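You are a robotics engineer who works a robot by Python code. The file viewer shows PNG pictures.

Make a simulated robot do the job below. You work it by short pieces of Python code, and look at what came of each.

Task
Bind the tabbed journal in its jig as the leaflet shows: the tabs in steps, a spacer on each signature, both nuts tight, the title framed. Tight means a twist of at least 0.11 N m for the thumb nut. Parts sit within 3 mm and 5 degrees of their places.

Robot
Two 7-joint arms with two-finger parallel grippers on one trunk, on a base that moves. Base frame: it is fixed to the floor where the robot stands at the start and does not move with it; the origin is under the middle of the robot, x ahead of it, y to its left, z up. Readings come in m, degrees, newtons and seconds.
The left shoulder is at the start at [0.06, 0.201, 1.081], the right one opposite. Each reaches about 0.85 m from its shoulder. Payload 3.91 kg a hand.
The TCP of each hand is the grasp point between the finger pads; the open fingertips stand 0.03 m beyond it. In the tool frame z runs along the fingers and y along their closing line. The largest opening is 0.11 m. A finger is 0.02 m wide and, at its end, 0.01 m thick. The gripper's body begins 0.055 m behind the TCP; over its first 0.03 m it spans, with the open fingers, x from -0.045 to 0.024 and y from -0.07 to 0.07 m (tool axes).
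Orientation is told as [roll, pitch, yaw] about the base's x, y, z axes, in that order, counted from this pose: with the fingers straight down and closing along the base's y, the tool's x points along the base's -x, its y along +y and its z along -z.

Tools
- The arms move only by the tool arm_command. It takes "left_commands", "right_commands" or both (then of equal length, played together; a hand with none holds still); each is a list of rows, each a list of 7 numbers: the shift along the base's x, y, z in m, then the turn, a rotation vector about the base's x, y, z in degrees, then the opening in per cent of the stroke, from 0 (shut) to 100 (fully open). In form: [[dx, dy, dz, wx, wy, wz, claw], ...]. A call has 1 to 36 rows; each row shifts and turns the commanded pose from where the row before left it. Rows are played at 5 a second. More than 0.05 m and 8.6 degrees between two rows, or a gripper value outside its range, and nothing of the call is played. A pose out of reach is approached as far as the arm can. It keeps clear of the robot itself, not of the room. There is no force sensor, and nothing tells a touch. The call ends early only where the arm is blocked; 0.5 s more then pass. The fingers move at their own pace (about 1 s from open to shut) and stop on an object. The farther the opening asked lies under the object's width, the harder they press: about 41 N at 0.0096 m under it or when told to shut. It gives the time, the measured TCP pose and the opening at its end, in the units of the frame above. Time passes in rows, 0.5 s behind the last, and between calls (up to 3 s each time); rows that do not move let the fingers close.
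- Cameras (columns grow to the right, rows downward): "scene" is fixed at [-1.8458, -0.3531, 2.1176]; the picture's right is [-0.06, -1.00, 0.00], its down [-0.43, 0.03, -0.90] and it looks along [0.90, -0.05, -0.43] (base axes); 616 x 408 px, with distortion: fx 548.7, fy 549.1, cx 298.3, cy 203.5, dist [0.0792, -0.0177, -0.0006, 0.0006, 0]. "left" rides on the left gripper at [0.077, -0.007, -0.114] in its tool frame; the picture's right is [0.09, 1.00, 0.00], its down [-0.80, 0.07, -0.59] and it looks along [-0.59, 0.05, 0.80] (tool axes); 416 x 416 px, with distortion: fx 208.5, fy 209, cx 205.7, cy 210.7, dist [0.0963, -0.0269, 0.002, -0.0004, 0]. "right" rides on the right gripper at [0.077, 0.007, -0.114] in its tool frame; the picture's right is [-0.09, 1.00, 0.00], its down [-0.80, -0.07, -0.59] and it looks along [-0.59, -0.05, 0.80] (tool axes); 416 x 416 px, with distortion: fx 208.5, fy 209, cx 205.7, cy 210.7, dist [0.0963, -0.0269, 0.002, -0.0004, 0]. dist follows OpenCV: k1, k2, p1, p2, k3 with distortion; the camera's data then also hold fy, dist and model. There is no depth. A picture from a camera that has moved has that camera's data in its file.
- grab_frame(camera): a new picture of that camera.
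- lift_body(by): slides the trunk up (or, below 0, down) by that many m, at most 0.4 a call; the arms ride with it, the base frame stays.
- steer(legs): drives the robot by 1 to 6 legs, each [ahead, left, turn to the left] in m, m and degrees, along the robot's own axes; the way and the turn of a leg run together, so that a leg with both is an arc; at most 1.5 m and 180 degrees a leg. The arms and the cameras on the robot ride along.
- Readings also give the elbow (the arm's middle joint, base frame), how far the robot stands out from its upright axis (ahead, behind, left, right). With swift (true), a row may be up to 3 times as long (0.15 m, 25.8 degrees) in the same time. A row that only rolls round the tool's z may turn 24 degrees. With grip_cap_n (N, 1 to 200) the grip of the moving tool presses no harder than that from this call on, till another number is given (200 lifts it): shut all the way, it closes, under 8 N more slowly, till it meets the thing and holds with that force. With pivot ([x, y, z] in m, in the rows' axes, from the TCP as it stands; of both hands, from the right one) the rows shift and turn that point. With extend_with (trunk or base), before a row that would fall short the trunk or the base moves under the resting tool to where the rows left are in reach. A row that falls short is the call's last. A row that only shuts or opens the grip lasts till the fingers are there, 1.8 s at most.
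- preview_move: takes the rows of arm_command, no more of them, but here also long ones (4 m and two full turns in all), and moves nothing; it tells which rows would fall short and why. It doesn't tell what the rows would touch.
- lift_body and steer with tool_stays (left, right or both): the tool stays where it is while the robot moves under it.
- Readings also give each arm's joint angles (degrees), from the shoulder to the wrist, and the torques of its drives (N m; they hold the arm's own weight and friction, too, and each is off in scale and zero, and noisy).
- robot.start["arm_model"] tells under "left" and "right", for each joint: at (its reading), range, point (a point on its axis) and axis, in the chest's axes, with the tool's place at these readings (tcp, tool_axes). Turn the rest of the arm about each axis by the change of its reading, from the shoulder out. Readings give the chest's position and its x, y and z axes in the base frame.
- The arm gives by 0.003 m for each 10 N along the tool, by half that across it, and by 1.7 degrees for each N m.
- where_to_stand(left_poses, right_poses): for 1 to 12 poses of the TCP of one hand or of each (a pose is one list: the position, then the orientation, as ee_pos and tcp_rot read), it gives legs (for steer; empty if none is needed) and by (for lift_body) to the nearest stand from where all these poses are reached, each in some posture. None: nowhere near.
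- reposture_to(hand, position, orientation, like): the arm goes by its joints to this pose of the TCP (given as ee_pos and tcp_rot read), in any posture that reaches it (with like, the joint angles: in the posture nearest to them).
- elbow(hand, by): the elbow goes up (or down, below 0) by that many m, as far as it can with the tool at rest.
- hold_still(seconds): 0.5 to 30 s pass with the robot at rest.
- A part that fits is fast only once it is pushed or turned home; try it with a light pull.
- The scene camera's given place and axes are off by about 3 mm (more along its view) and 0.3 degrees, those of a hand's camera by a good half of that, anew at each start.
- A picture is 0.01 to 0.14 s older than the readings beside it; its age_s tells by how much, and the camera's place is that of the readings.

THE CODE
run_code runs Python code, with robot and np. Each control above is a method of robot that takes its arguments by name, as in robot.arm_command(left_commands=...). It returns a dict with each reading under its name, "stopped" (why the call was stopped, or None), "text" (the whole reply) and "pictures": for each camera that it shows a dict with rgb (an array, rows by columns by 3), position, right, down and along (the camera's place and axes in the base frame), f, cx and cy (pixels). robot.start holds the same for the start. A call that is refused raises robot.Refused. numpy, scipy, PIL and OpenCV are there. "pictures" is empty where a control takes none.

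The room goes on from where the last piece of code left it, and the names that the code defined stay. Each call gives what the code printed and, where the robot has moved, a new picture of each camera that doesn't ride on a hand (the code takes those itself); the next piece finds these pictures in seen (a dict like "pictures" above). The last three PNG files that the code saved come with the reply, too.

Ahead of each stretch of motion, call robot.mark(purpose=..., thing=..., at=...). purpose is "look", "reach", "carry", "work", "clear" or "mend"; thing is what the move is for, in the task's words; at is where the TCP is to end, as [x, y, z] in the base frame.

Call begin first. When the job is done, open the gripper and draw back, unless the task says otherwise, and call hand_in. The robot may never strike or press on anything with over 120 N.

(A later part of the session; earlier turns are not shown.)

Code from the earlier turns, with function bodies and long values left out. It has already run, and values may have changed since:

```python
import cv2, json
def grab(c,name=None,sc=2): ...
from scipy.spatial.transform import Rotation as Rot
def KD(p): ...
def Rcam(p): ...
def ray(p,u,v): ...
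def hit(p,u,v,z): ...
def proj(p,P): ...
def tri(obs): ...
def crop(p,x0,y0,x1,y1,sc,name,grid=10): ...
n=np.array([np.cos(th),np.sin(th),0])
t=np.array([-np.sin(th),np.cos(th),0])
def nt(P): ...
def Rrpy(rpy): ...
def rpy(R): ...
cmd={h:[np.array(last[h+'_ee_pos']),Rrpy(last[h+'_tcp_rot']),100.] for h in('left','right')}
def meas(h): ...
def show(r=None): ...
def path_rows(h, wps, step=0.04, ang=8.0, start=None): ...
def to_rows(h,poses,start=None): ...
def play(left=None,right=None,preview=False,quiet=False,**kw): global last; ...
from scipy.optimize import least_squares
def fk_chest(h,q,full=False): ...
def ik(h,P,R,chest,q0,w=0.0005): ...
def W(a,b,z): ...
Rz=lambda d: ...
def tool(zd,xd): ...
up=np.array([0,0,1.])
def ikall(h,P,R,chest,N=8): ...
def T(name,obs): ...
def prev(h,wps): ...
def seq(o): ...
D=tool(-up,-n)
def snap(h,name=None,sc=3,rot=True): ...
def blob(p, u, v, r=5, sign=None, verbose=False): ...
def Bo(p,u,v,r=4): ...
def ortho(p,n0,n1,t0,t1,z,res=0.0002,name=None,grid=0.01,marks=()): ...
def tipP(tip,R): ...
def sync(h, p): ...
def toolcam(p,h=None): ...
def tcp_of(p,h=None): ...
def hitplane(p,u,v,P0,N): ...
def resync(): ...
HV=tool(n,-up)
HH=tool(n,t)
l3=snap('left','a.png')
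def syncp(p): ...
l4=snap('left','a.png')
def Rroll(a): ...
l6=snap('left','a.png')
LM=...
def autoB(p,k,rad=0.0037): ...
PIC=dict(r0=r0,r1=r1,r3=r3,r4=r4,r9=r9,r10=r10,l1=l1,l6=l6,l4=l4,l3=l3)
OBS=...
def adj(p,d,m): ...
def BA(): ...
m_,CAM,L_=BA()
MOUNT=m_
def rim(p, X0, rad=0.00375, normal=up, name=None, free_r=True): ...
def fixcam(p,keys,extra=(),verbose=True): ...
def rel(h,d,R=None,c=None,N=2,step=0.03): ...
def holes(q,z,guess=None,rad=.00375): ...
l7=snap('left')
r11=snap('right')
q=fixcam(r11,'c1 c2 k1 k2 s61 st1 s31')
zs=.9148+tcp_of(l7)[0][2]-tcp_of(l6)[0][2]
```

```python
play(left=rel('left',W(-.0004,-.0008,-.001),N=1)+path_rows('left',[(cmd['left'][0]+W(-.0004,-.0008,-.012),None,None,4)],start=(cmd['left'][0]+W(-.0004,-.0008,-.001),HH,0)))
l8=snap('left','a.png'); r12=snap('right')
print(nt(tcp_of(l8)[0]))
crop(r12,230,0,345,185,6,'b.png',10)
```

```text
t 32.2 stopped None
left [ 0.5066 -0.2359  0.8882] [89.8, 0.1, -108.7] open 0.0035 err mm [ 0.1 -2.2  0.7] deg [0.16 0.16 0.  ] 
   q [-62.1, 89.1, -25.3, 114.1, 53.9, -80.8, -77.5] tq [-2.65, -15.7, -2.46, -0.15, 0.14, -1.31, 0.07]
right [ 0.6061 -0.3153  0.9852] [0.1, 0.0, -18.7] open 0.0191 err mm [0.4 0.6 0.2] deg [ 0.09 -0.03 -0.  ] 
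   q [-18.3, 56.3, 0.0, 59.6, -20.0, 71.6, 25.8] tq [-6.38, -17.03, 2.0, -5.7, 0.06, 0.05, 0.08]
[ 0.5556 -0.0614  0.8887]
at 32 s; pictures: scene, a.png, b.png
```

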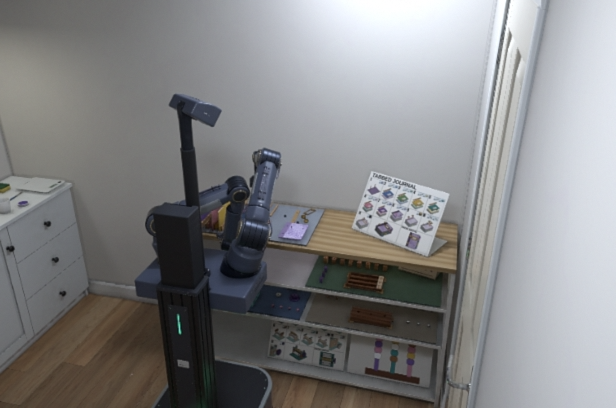

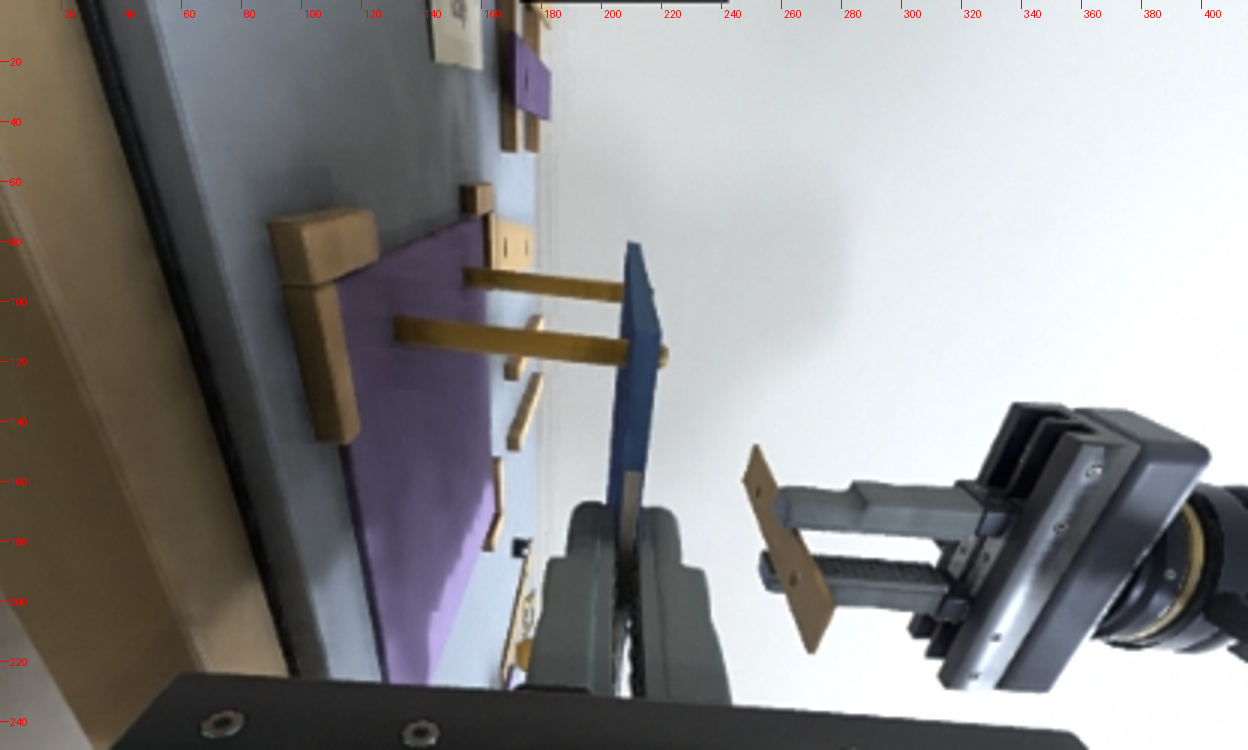

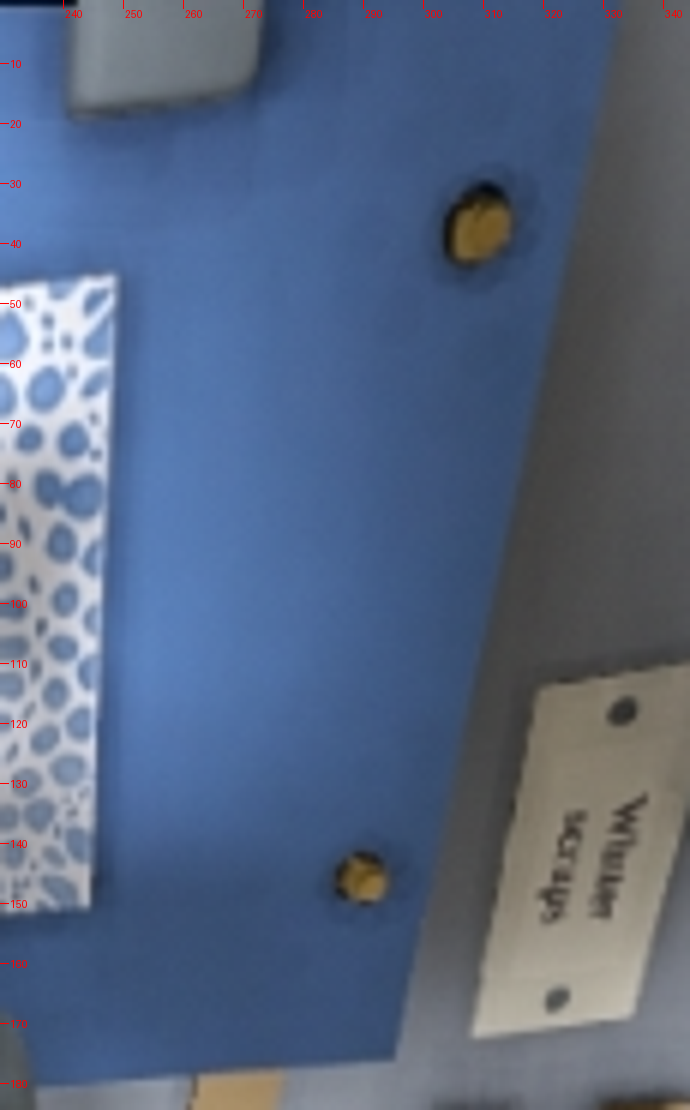

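```python
def pitchdown(a,R): return Rot.from_rotvec(t*np.radians(a)).as_matrix()@R
def sig_down(h,ztip,pitch=4.5,Pnow=None,zoff=0.0843,N=5):
    # keep the point between the holes on the post line
    P,R,c=cmd[h]; M=P+R[:,2]*zoff; dz=P[2]-Pnow[2]
    R2=pitchdown(pitch,R); M2=M.copy(); M2[2]=ztip+dz+(zoff-.03)*R2[2,2]
    out=[]
    for f in np.r_[np.linspace(0,.93,N)[1:],1]:
        Ri=pitchdown(pitch*f,R); out.append((M+(M2-M)*f-Ri[:,2]*zoff,Ri,c))
    return out
ps=sig_down('left',0.8475,4.5,tcp_of(l8)[0]); print(nt(ps[-1][0]),nt(ps[-1][1][:,2]))
play(left=ps)
l9=snap('left','a.png'); print(nt(tcp_of(l9)[0]))
```

```text
[ 0.555  -0.059   0.8487] [ 0.9969 -0.     -0.0785]
t 33.5 stopped None
left [ 0.5054 -0.2349  0.8495] [85.3, 0.3, -108.7] open 0.0035 err mm [-1.3 -1.1  0.8] deg [0.35 0.09 0.  ] 
   q [-59.9, 92.6, -24.0, 111.3, 52.9, -78.4, -77.3] tq [-2.61, -16.45, -2.08, -0.08, 0.22, -1.22, 0.05]
right [ 0.6061 -0.3153  0.9852] [0.1, 0.0, -18.7] open 0.0191 err mm [0.4 0.6 0.2] deg [ 0.09 -0.03 -0.  ] 
   q [-18.3, 56.3, 0.0, 59.6, -20.0, 71.6, 25.8] tq [-6.36, -17.0, 1.99, -5.69, 0.05, 0.04, 0.08]
[ 0.5544 -0.0619  0.8488]
at 34 s; pictures: scene, a.png
```

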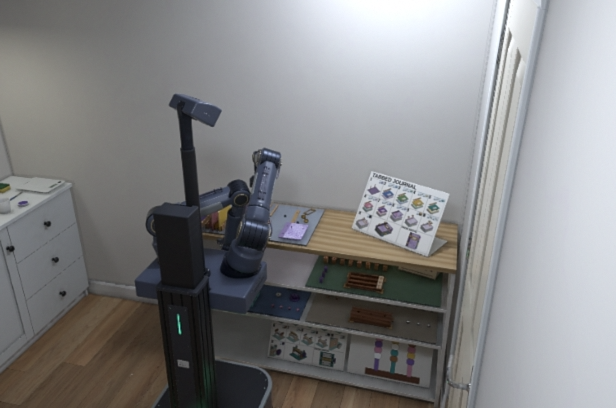

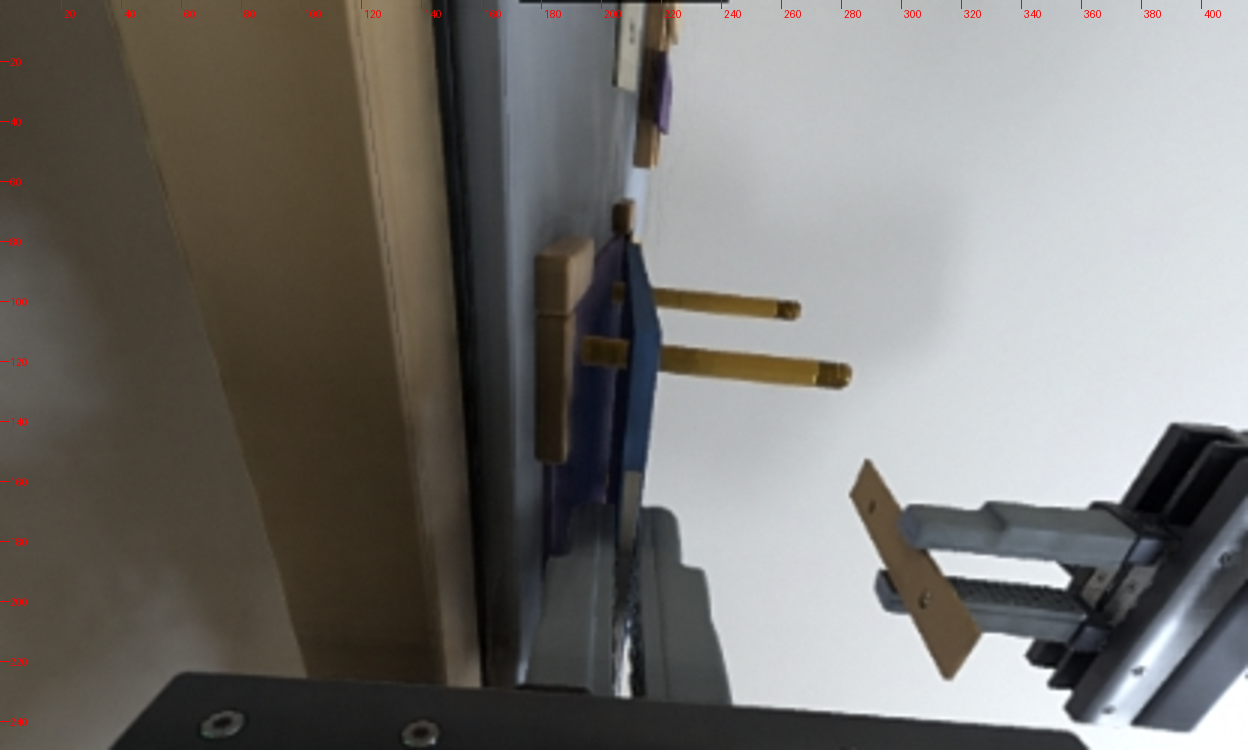

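```python
r13=snap('right')
robot.mark(purpose='clear',thing='blue signature',at=W(.525,-.062,.852).round(3).tolist())
def release_out(h,dist=0.03):
    P,R,c=cmd[h]
    return [(P,R,8.),(P,R,8.),(P,R,8.)]+path_rows(h,[(P-R[:,2]*dist+up*.0005,R,8.,4)])
play(left=release_out('left'))
l10=snap('left','a.png'); r14=snap('right','b.png')
ql=adj(l9,np.zeros(6),MOUNT['left']); qr=adj(r13,np.zeros(6),MOUNT['right']); Pr,Rr=tcp_of(r13)
for a,b in(((307.5,199.5),blob(r13,201.5,145,9)),((290.5,168.3),(210.5,235.5)),((326.5,211),(213,79.3)),((316,226),(178,83))):
    X_,e=tri([(ql,)+a,(qr,)+b]); print(Rr.T@(X_-Pr),e)
```

```text
t 35.9 stopped None
left [ 0.4775 -0.2256  0.8515] [85.3, 0.2, -108.6] open 0.0095 err mm [-0.9 -1.4 -0. ] deg [0.25 0.13 0.1 ] 
   q [-61.1, 91.9, -19.9, 115.2, 55.2, -82.6, -77.0] tq [-2.42, -14.88, -1.81, 0.12, 0.2, -1.18, 0.0]
right [ 0.6061 -0.3153  0.9853] [0.1, 0.0, -18.7] open 0.0191 err mm [0.4 0.6 0.3] deg [ 0.09 -0.03 -0.  ] 
   q [-18.3, 56.3, 0.0, 59.5, -20.0, 71.7, 25.7] tq [-6.36, -16.64, 1.98, -5.8, 0.04, 0.05, 0.09]
[0.0281 0.0005 0.0274] [array([-0.06,  0.17]), array([0.27, 0.12])]
[-0.0549  0.0004  0.026 ] [array([ 0.06, -0.12]), array([-0.19, -0.06])]
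[0.0645 0.0112 0.0254] [array([-0.15,  0.6 ]), array([0.91, 0.54])]
[ 0.064  -0.0085  0.0269] [array([-0.06,  0.98]), array([1.52, 1.13])]
at 36 s; pictures: scene, a.png, b.png
```

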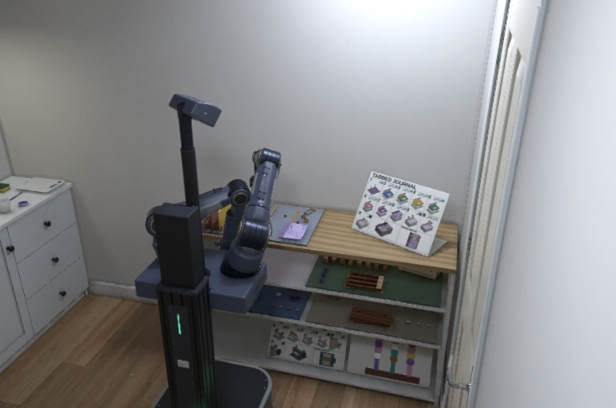

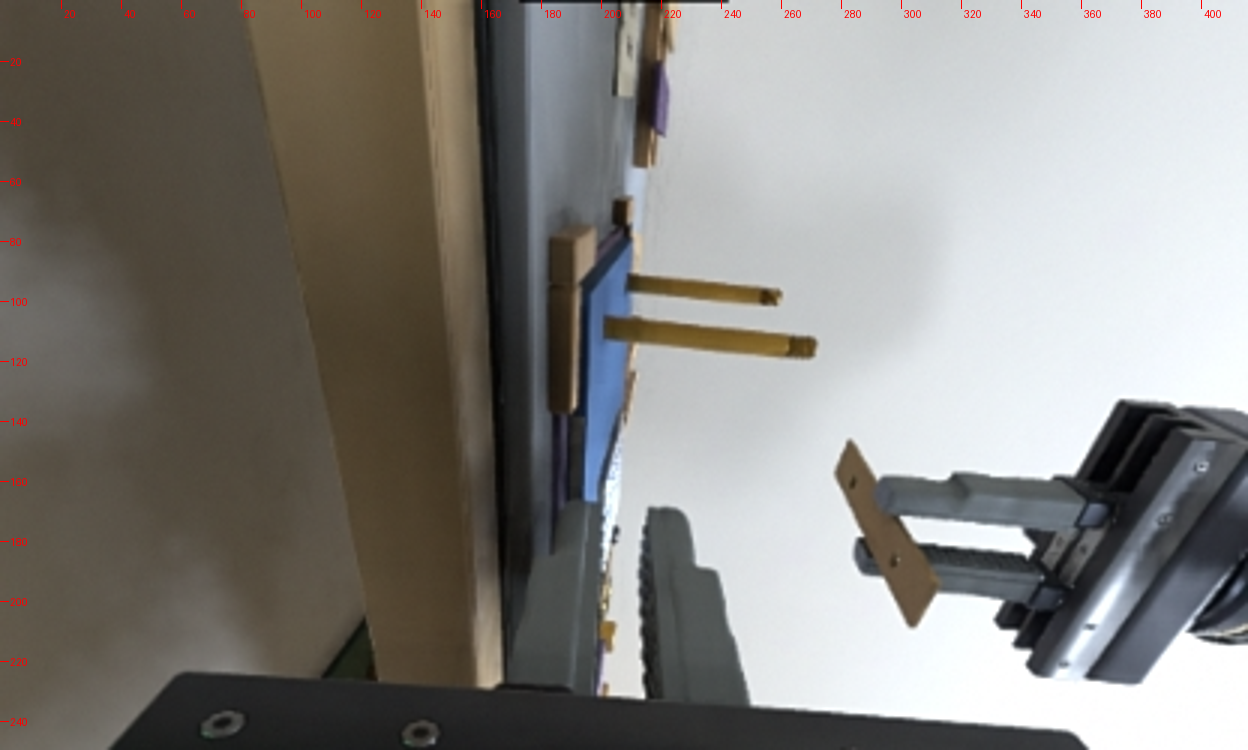

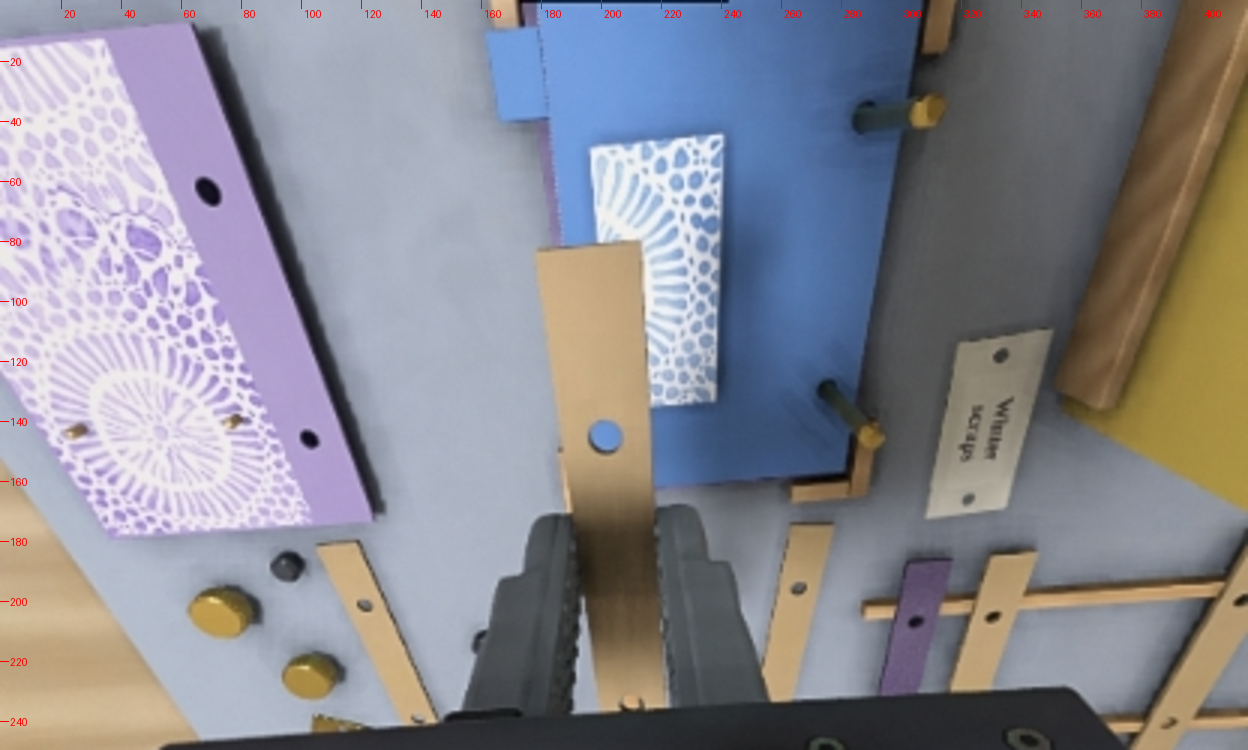

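```python
crop(r14,275,20,325,155,8,'c.png',5)
syncp(r14)
robot.mark(purpose='carry',thing='spacer',at=W(.628,-.020,.87).round(3).tolist())
play(right=path_rows('right',[(W(.632,-.028,.942),D,0),(W(.6281,-.0205,.927),D,0,2)],step=0.03))
l11=snap('left'); r15=snap('right','a.png')
crop(l11,240,70,330,140,12,'b.png',5)
print(nt(tcp_of(r15)[0]))
```

```text
t 38.2 stopped None
left [ 0.4778 -0.2255  0.8514] [85.3, 0.2, -108.6] open 0.0095 err mm [-0.6 -1.3 -0.1] deg [0.25 0.13 0.1 ] 
   q [-61.1, 91.9, -19.9, 115.2, 55.2, -82.5, -77.0] tq [-2.52, -15.32, -1.64, 0.08, 0.31, -1.25, 0.04]
right [ 0.5897 -0.2194  0.928 ] [0.0, 0.1, -18.8] open 0.0191 err mm [1.3 1.4 1. ] deg [ 0.03  0.09 -0.1 ] 
   q [-13.2, 64.0, 25.1, 66.8, -43.7, 69.3, 49.0] tq [-5.86, -17.72, 3.85, -4.04, 0.14, 0.0, 0.03]
[ 0.6294 -0.0185  0.927 ]
at 38 s; pictures: scene, c.png, a.png, b.png
```

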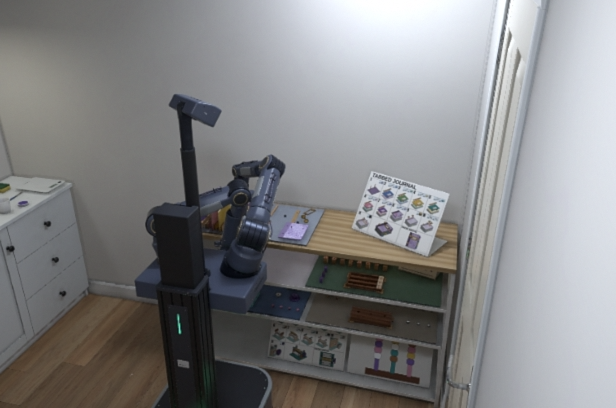

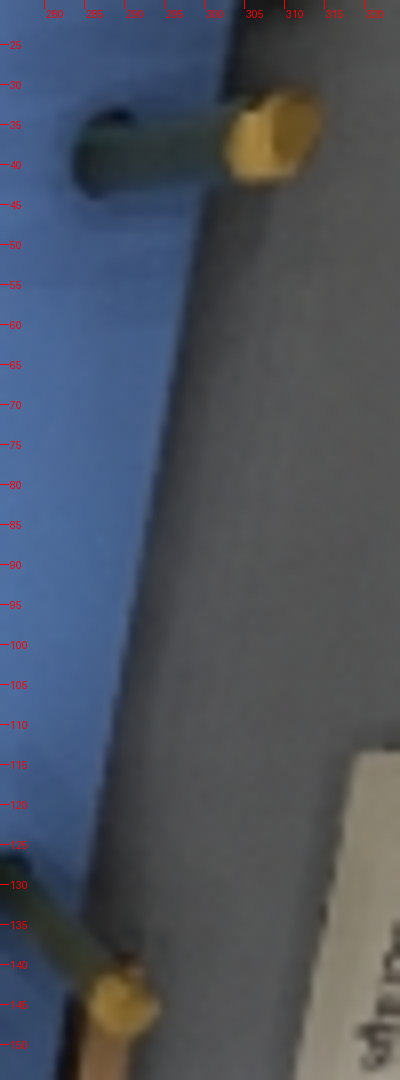

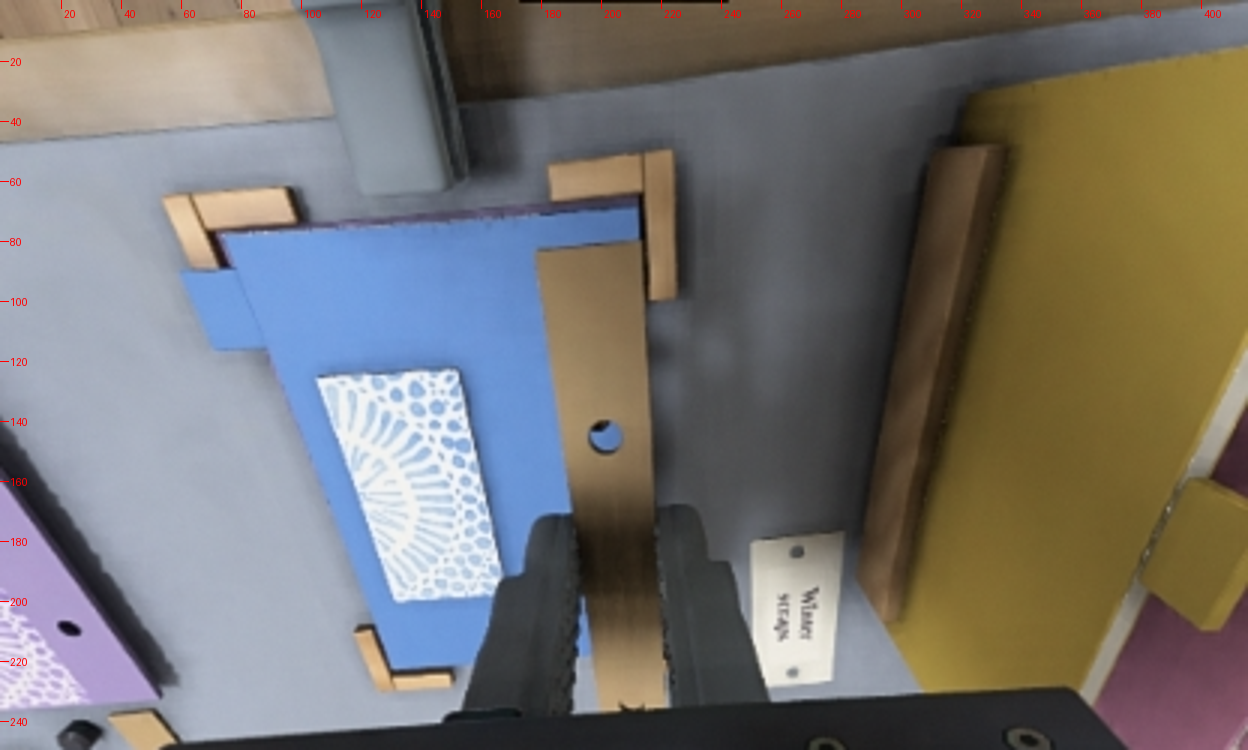

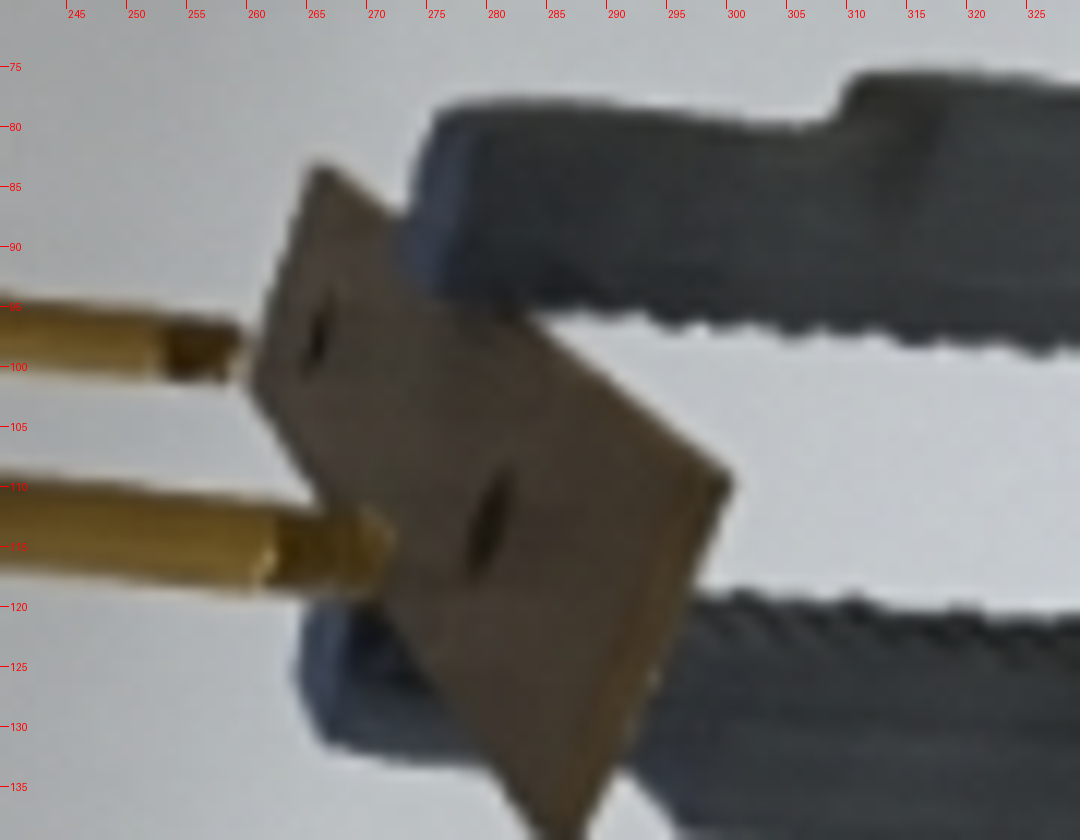

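```python
ql=fixcam(l11,'',[('p1',(271.8,115.3)),('p2',(260.2,99.0))]); qr=fixcam(r15,'k1 k2 c2')
def tri_off(a,b,dz):
    # a sees the point itself, b sees the point dz above it
    f=lambda X:np.r_[proj(a[0],X)[0]-a[1:],proj(b[0],X+up*dz)[0]-b[1:]]
    s=least_squares(f,tri([a,b])[0],x_scale=.001); return s.x,s.fun
h1,e=tri_off((ql,280.3,113.2),(qr,)+blob(r15,201.5,145,9),.0025); print(nt(h1),e,(nt(LM['p1']-h1)*1000).round(1))
h2=hitplane(ql,266.2,97.3,h1+.08*n,n); print(nt(h2),(nt(LM['p2']-h2)*1000).round(1))
print(proj(qr,[LM['p1'],LM['p2']]))
crop(r15,180,125,225,165,16,'a.png',5)
```

```text
fix [-0.1 -0.  -0.2 -0.3 -0.8 -0. ] res [ 0.1  0.1 -0.2 -0.1]
fix [ 0.1 -0.5  0.1  0.6 -0.   0.6] res [-0.1  0.2  0.  -0.2 -0.  -0. ]
[ 0.6003 -0.0182  0.9007] [-0.0409  0.3913  0.3759  0.0283] [-0.4 -1.7 -6.2]
[ 0.6803 -0.0182  0.9008] [-0.4 -2.  -6.4]
[[199.282  140.7425]
 [208.1204 226.9409]]
at 38 s; pictures: a.png
```

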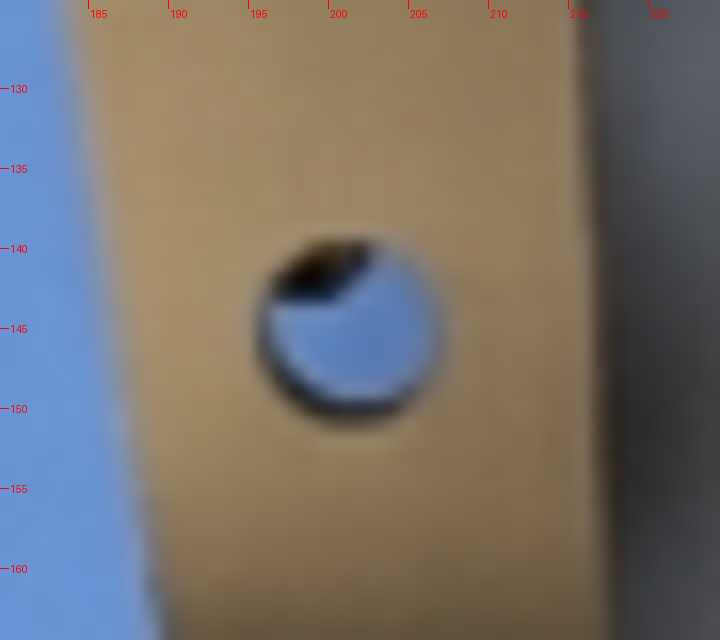

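```python
play(right=rel('right',W(-.0009,-.0019,-.0045)))
l12=snap('left'); r16=snap('right')
crop(l12,240,70,330,140,12,'b.png',5);crop(r16,180,125,225,165,16,'a.png',5)
print(nt(tcp_of(r16)[0]),nt(tcp_of(r16)[0]-tcp_of(r15)[0]))
```

```text
t 39.5 stopped None
left [ 0.4778 -0.2256  0.8515] [85.3, 0.2, -108.6] open 0.0095 err mm [-0.6 -1.4 -0. ] deg [0.25 0.13 0.1 ] 
   q [-61.1, 91.8, -19.9, 115.2, 55.2, -82.5, -77.0] tq [-2.58, -15.4, -1.59, 0.27, 0.27, -1.19, 0.04]
right [ 0.5888 -0.222   0.9215] [0.0, 0.1, -18.8] open 0.0191 err mm [ 1.9  0.3 -1. ] deg [ 0.03  0.09 -0.1 ] 
   q [-12.8, 64.0, 24.8, 67.4, -43.8, 68.5, 49.0] tq [-6.33, -17.28, 3.98, -4.16, 0.06, 0.06, 0.07]
[ 0.6286 -0.0212  0.9215] [-0.0007 -0.0027 -0.0054]
at 40 s; pictures: scene, b.png, a.png
```

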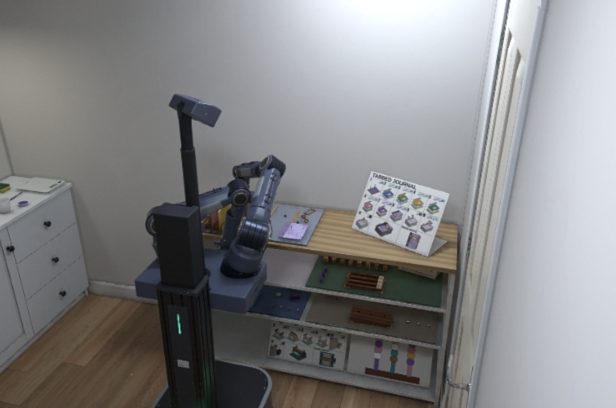

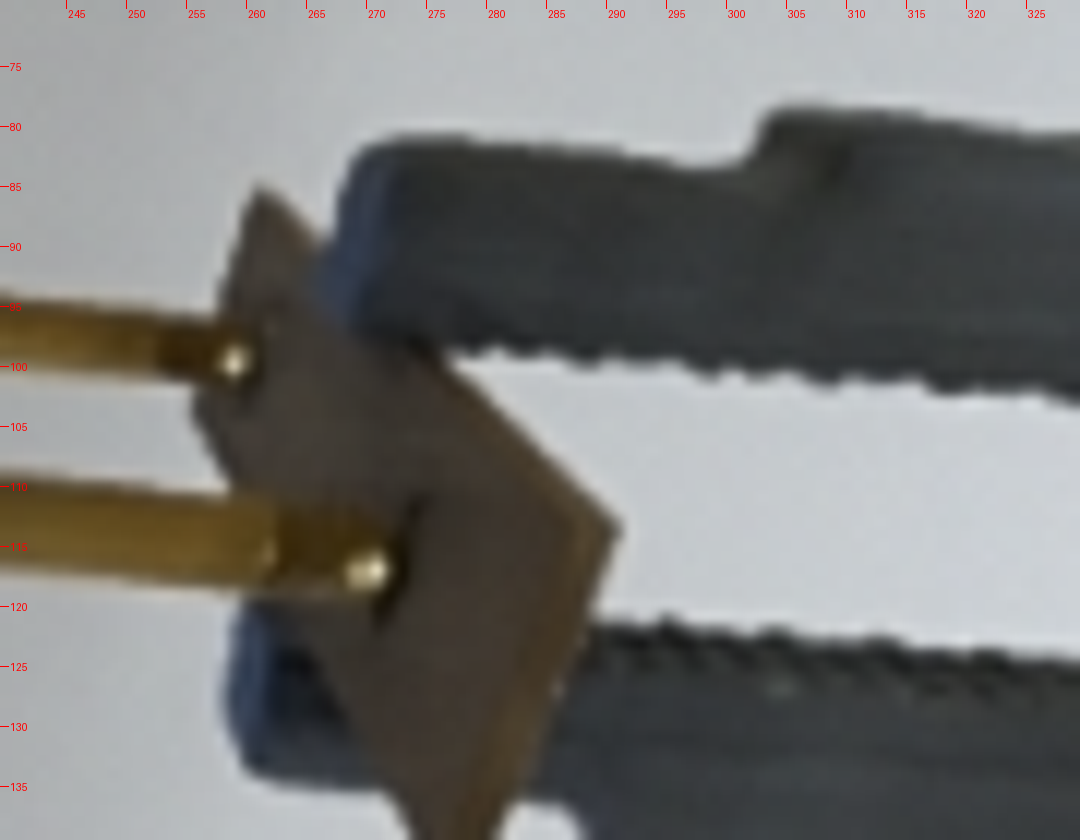

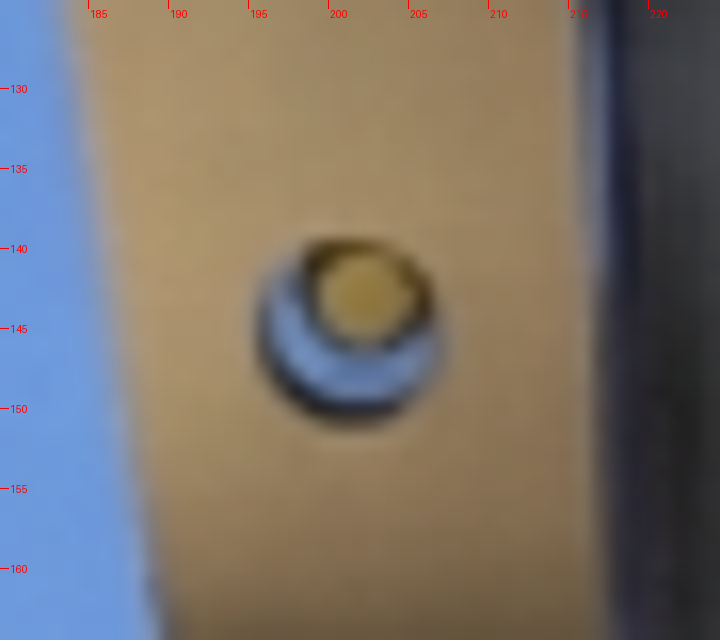

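```python
P=cmd['right'][0]+W(-.0003,.0005,0)
play(right=path_rows('right',[(P-up*.008,None,None,3),(P-up*.05,None,None,3),(P-up*.0545,None,None,1)]))
l13=snap('left','a.png'); r17=snap('right','b.png'); print(nt(tcp_of(r17)[0]))
```

```text
t 41.3 stopped None
left [ 0.4778 -0.2256  0.8516] [85.3, 0.2, -108.6] open 0.0095 err mm [-0.6 -1.4  0.1] deg [0.25 0.13 0.1 ] 
   q [-61.2, 91.6, -20.0, 115.4, 55.2, -82.5, -77.1] tq [-2.42, -14.89, -1.81, 0.02, 0.25, -1.19, 0.05]
right [ 0.5881 -0.219   0.8683] [0.0, 0.1, -18.8] open 0.0191 err mm [1.3 2.7 0.3] deg [ 0.03  0.09 -0.1 ] 
   q [-11.2, 69.3, 24.2, 68.0, -47.4, 63.4, 50.8] tq [-6.34, -17.28, 3.89, -3.6, 0.02, -0.02, 0.1]
[ 0.629  -0.0204  0.8668]
at 41 s; pictures: scene, a.png, b.png
```

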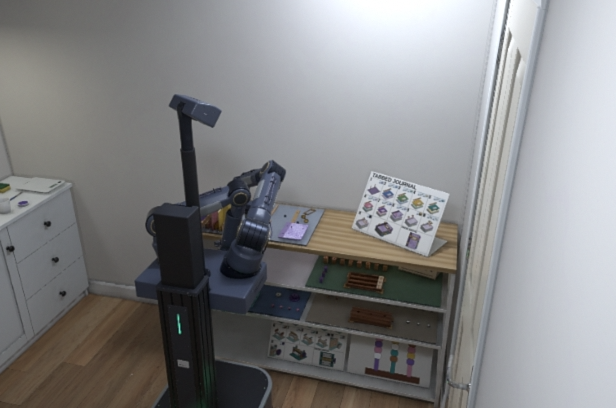

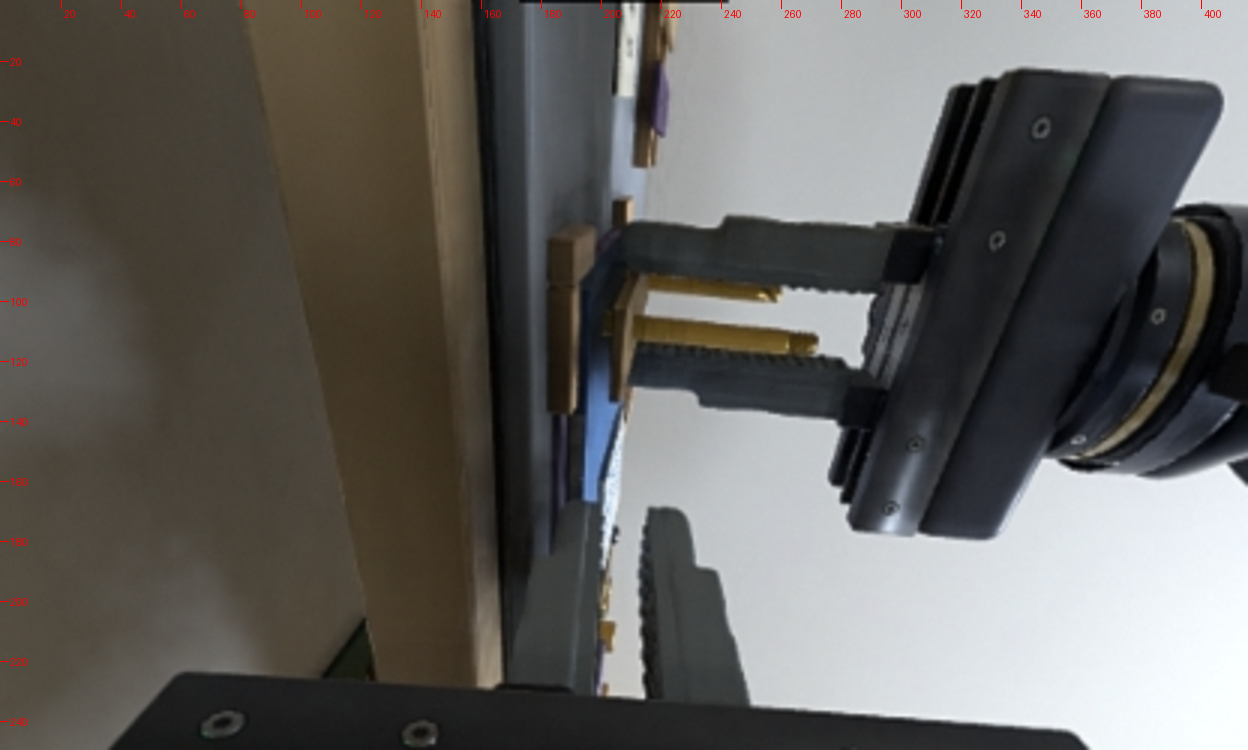

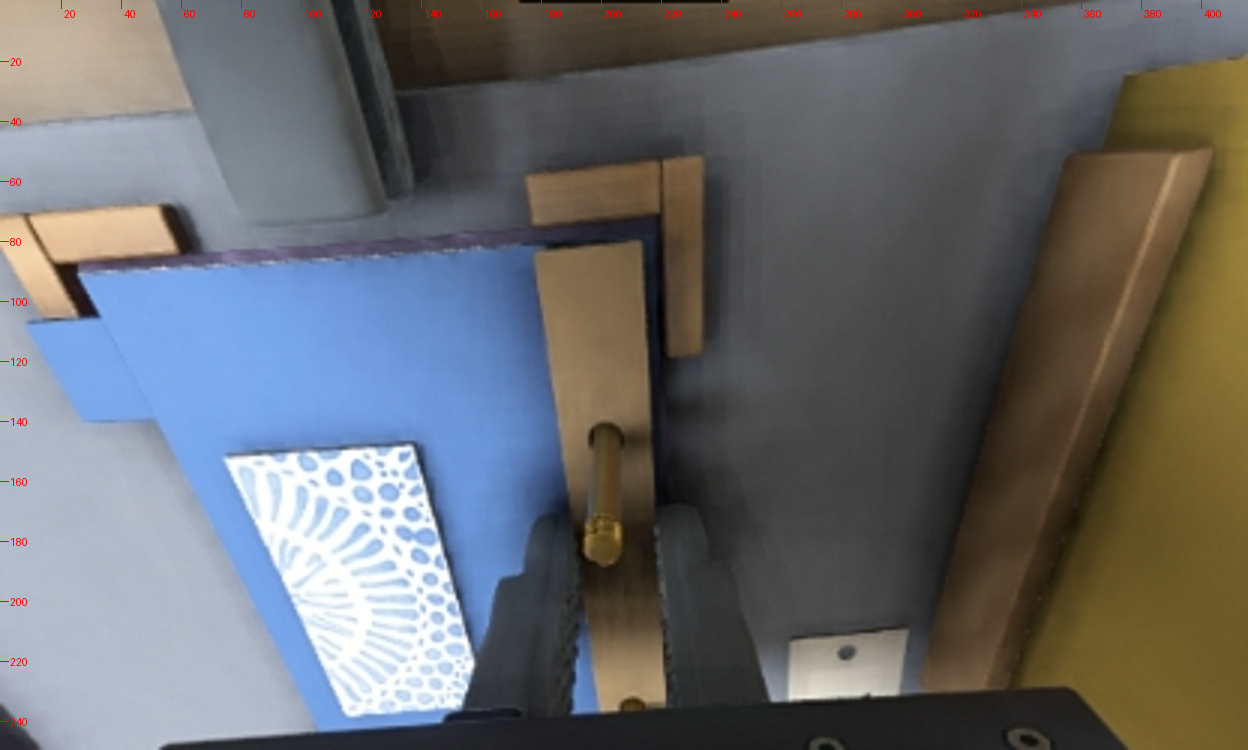

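```python
def spR(h1,h2,phi):
    d=h2-h1; d[2]=0; d/=np.linalg.norm(d); a=np.radians(phi)
    return tool(-up*np.cos(a)+d*np.sin(a),-d),d
R6,d6=spR(LM['s61'].copy(),LM['s62'].copy(),8)
g6=(LM['s61']+LM['s62'])/2-.005*d6; g6[2]=.829
P=cmd['right'][0]
pr=path_rows('right',[(P-up*.0012,None,27,3),(P+up*.02,None,27),(P+W(.005,-.06,.055),None,27),(W(.74,-.20,.915),R6,26),(tipP(g6-.022*R6[:,2],R6),R6,26,3)],step=.035)
pl=[tuple(cmd['left'])]*3+path_rows('left',[(W(.512,-.02,.88),Rroll(75),20),(W(.512,.2,.90),HV,20),(W(.512,.258,.887),HV,20,3)],step=.04)
play(left=pl+path_rows('left',[(W(.541,.258,.883),HV,20)],start=pl[-1]),right=pr+path_rows('right',[(tipP(g6,R6),R6,26)],start=pr[-1]),preview=True)
```

```text
every row is in reach
at 41 s; pictures: scene
```

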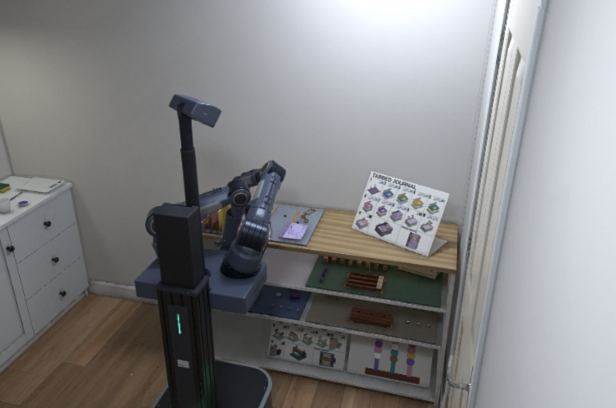

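```python
robot.mark(purpose='clear',thing='spacer',at=(P+up*.02).round(3).tolist())
play(right=path_rows('right',[(P-up*.0012,None,27,3),(P+up*.02,None,27)]),quiet=True)
l14=snap('left'); crop(l14,160,50,300,190,7,'c.png',10)
robot.mark(purpose='reach',thing='spacer and green signature',at=tipP(g6,R6).round(3).tolist())
pr=path_rows('right',[(P+W(.005,-.06,.055),None,27),(W(.74,-.20,.915),R6,26),(tipP(g6-.022*R6[:,2],R6),R6,26,3)],step=.035)
pl=path_rows('left',[(W(.511,-.02,.88),Rroll(78),8),(W(.511,.2,.90),HV,20),(W(.512,.258,.887),HV,20,3)],step=.04)
play(left=pl,right=pr)
l15=snap('left','a.png'); r18=snap('right','b.png')
print(nt(tcp_of(l15)[0]),nt(tcp_of(r18)[0]))
```

```text
t 46.5 stopped None
left [0.5672 0.0781 0.8877] [60.4, -89.6, -79.5] open 0.0215 err mm [-0.5 -2.1  0.7] deg [ 0.39  0.07 -0.4 ] 
   q [-20.6, 108.5, -63.5, 130.2, 27.9, -115.8, 62.0] tq [-4.07, -12.67, -3.36, 3.18, 0.95, -0.5, 0.06]
right [ 0.6767 -0.478   0.8795] [-0.4, -7.7, -15.2] open 0.0289 err mm [ 1.5  1.8 -1. ] deg [-0.3   0.39  0.03] 
   q [5.0, 76.5, 25.8, 31.9, -48.0, 70.9, 10.4] tq [-7.75, -20.21, 2.68, -4.48, 0.03, -0.09, 0.08]
[0.5136 0.2565 0.8883] [ 0.7953 -0.2358  0.8779]
at 46 s; pictures: scene, c.png, a.png, b.png
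```

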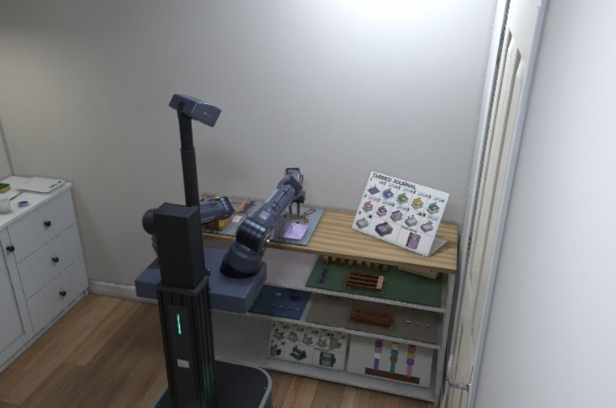

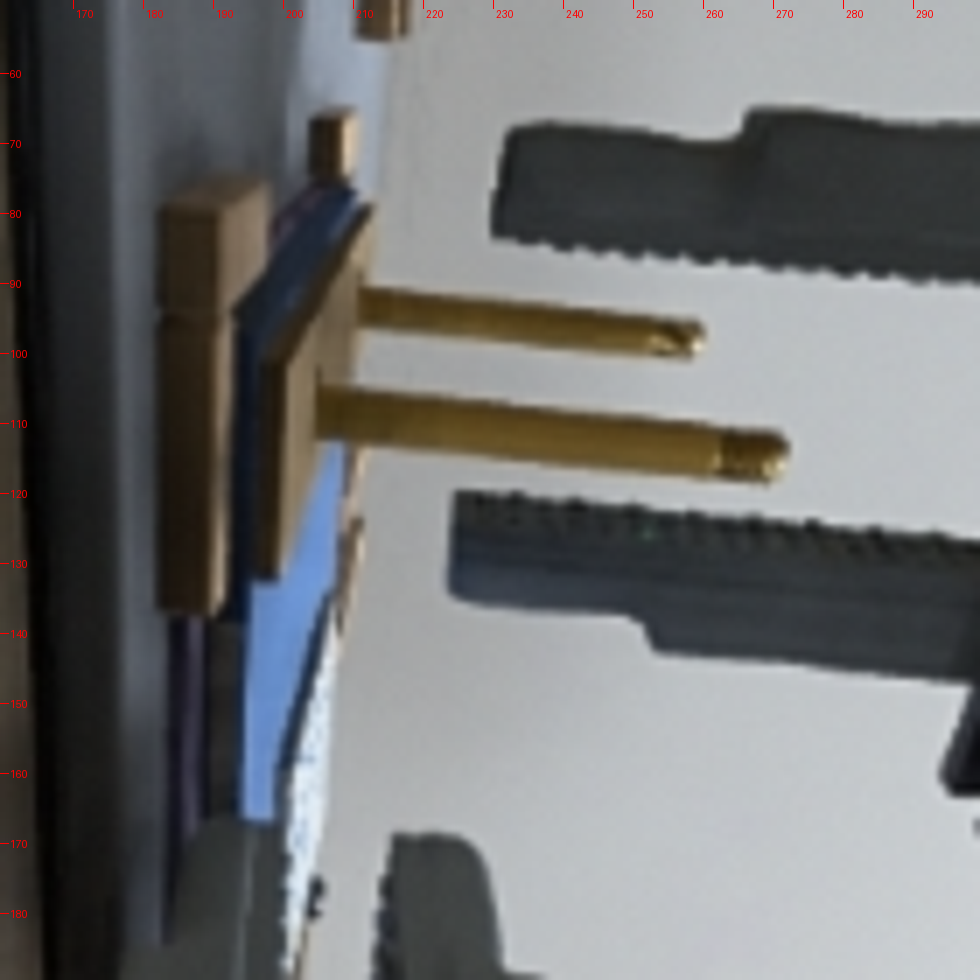

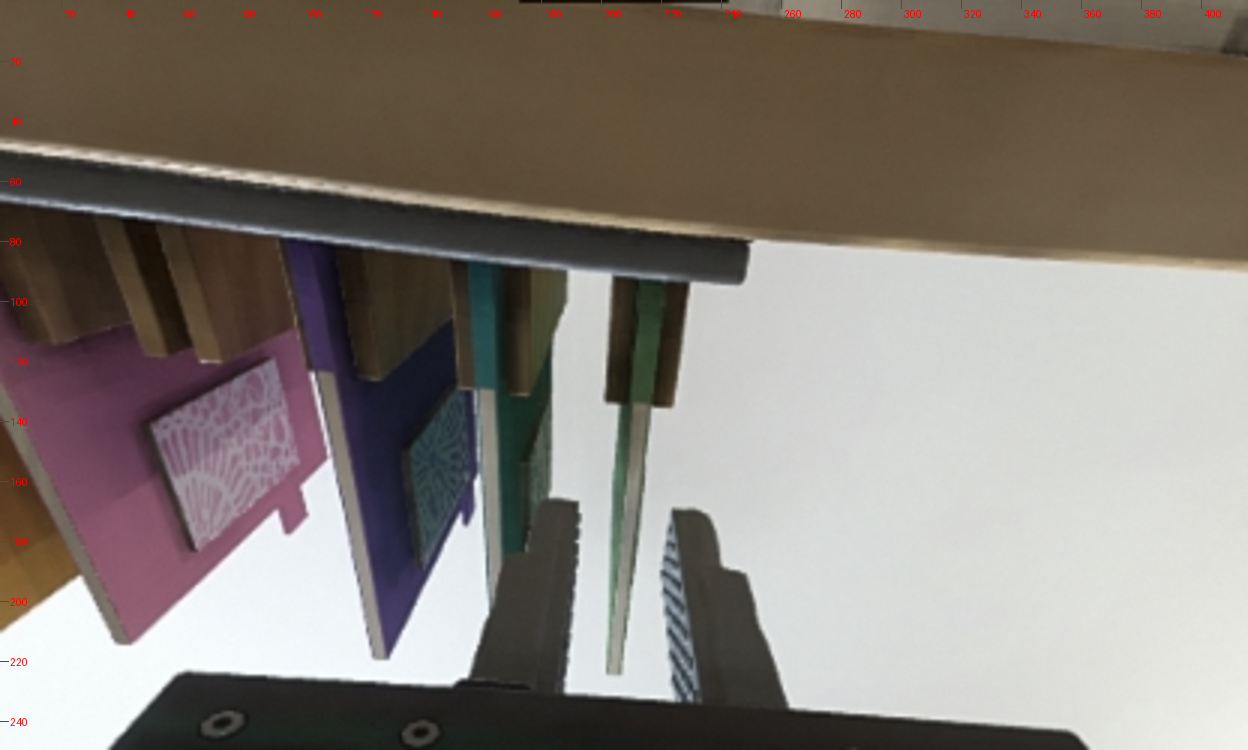

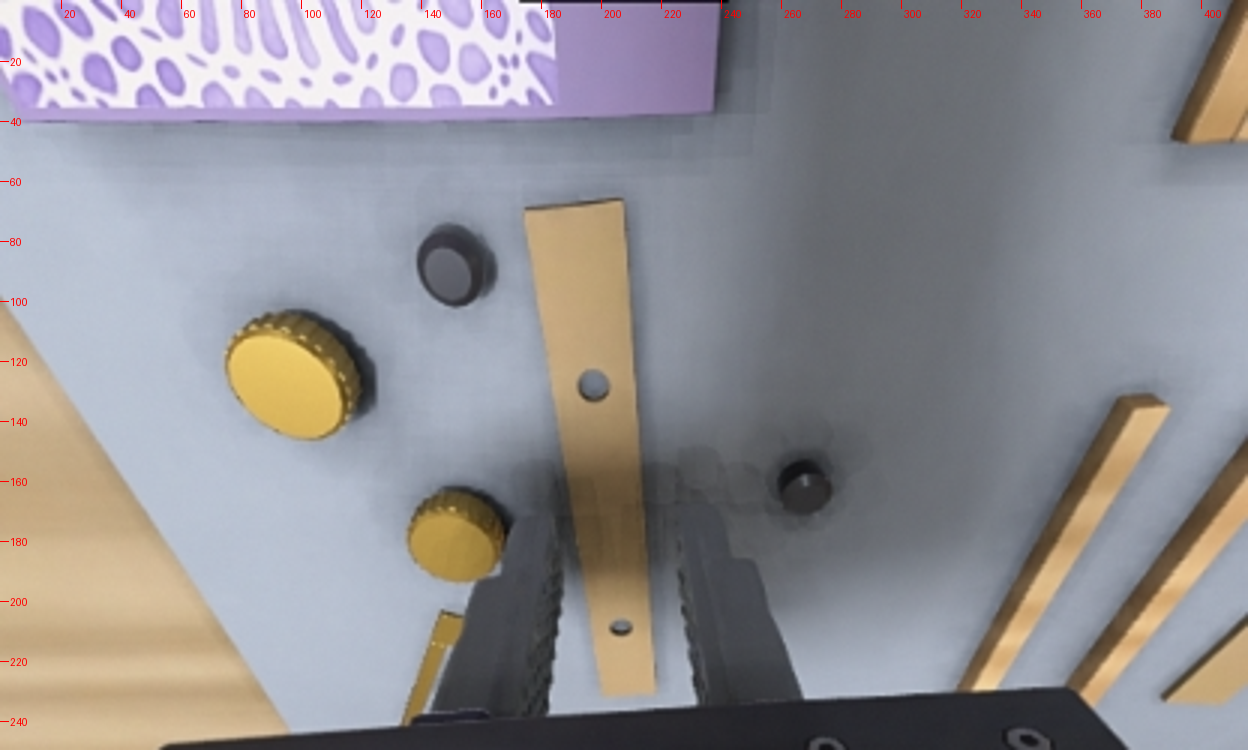

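```python
def sp_pose(p,uv1,uv2,z0=.831,rad=.00375,L=.08):
    z=z0
    for it in range(3):
        a,_=rim(p,hit(p,*uv1,z),rad); b,_=rim(p,hit(p,*uv2,z),rad)
        uv1=proj(p,a)[0];uv2=proj(p,b)[0]
        hgt=p['position'][2]-z; z=p['position'][2]-hgt*L/np.linalg.norm(a-b)
    return hit(p,*uv1,z),hit(p,*uv2,z)
a,b=sp_pose(r18,(197.3,128),(206.5,208.5)); print(nt(a),nt(b))
a2,b2=sp_pose(adj(r18,np.zeros(6),MOUNT['right']),(197.3,128),(206.5,208.5)); print(nt(a2),nt(b2))
print([nt(hitplane(l15,u,v,.549*n,n)) for u,v in((210.8,134),(217,134.5),(202,224),(206.5,224))])
ortho(r18,.72,.89,-.33,-.17,a[2],name='a.png',marks=[nt(a)[:2],nt(b)[:2]])
```

```text
[ 0.7662 -0.2405  0.8312] [ 0.846  -0.2359  0.8312]
[ 0.7656 -0.2397  0.8324] [ 0.8455 -0.235   0.8324]
[array([0.549 , 0.2568, 0.8548]), array([0.549 , 0.2611, 0.8548]), array([0.549 , 0.2564, 0.9364]), array([0.549 , 0.2606, 0.936 ])]
at 46 s; pictures: a.png
```

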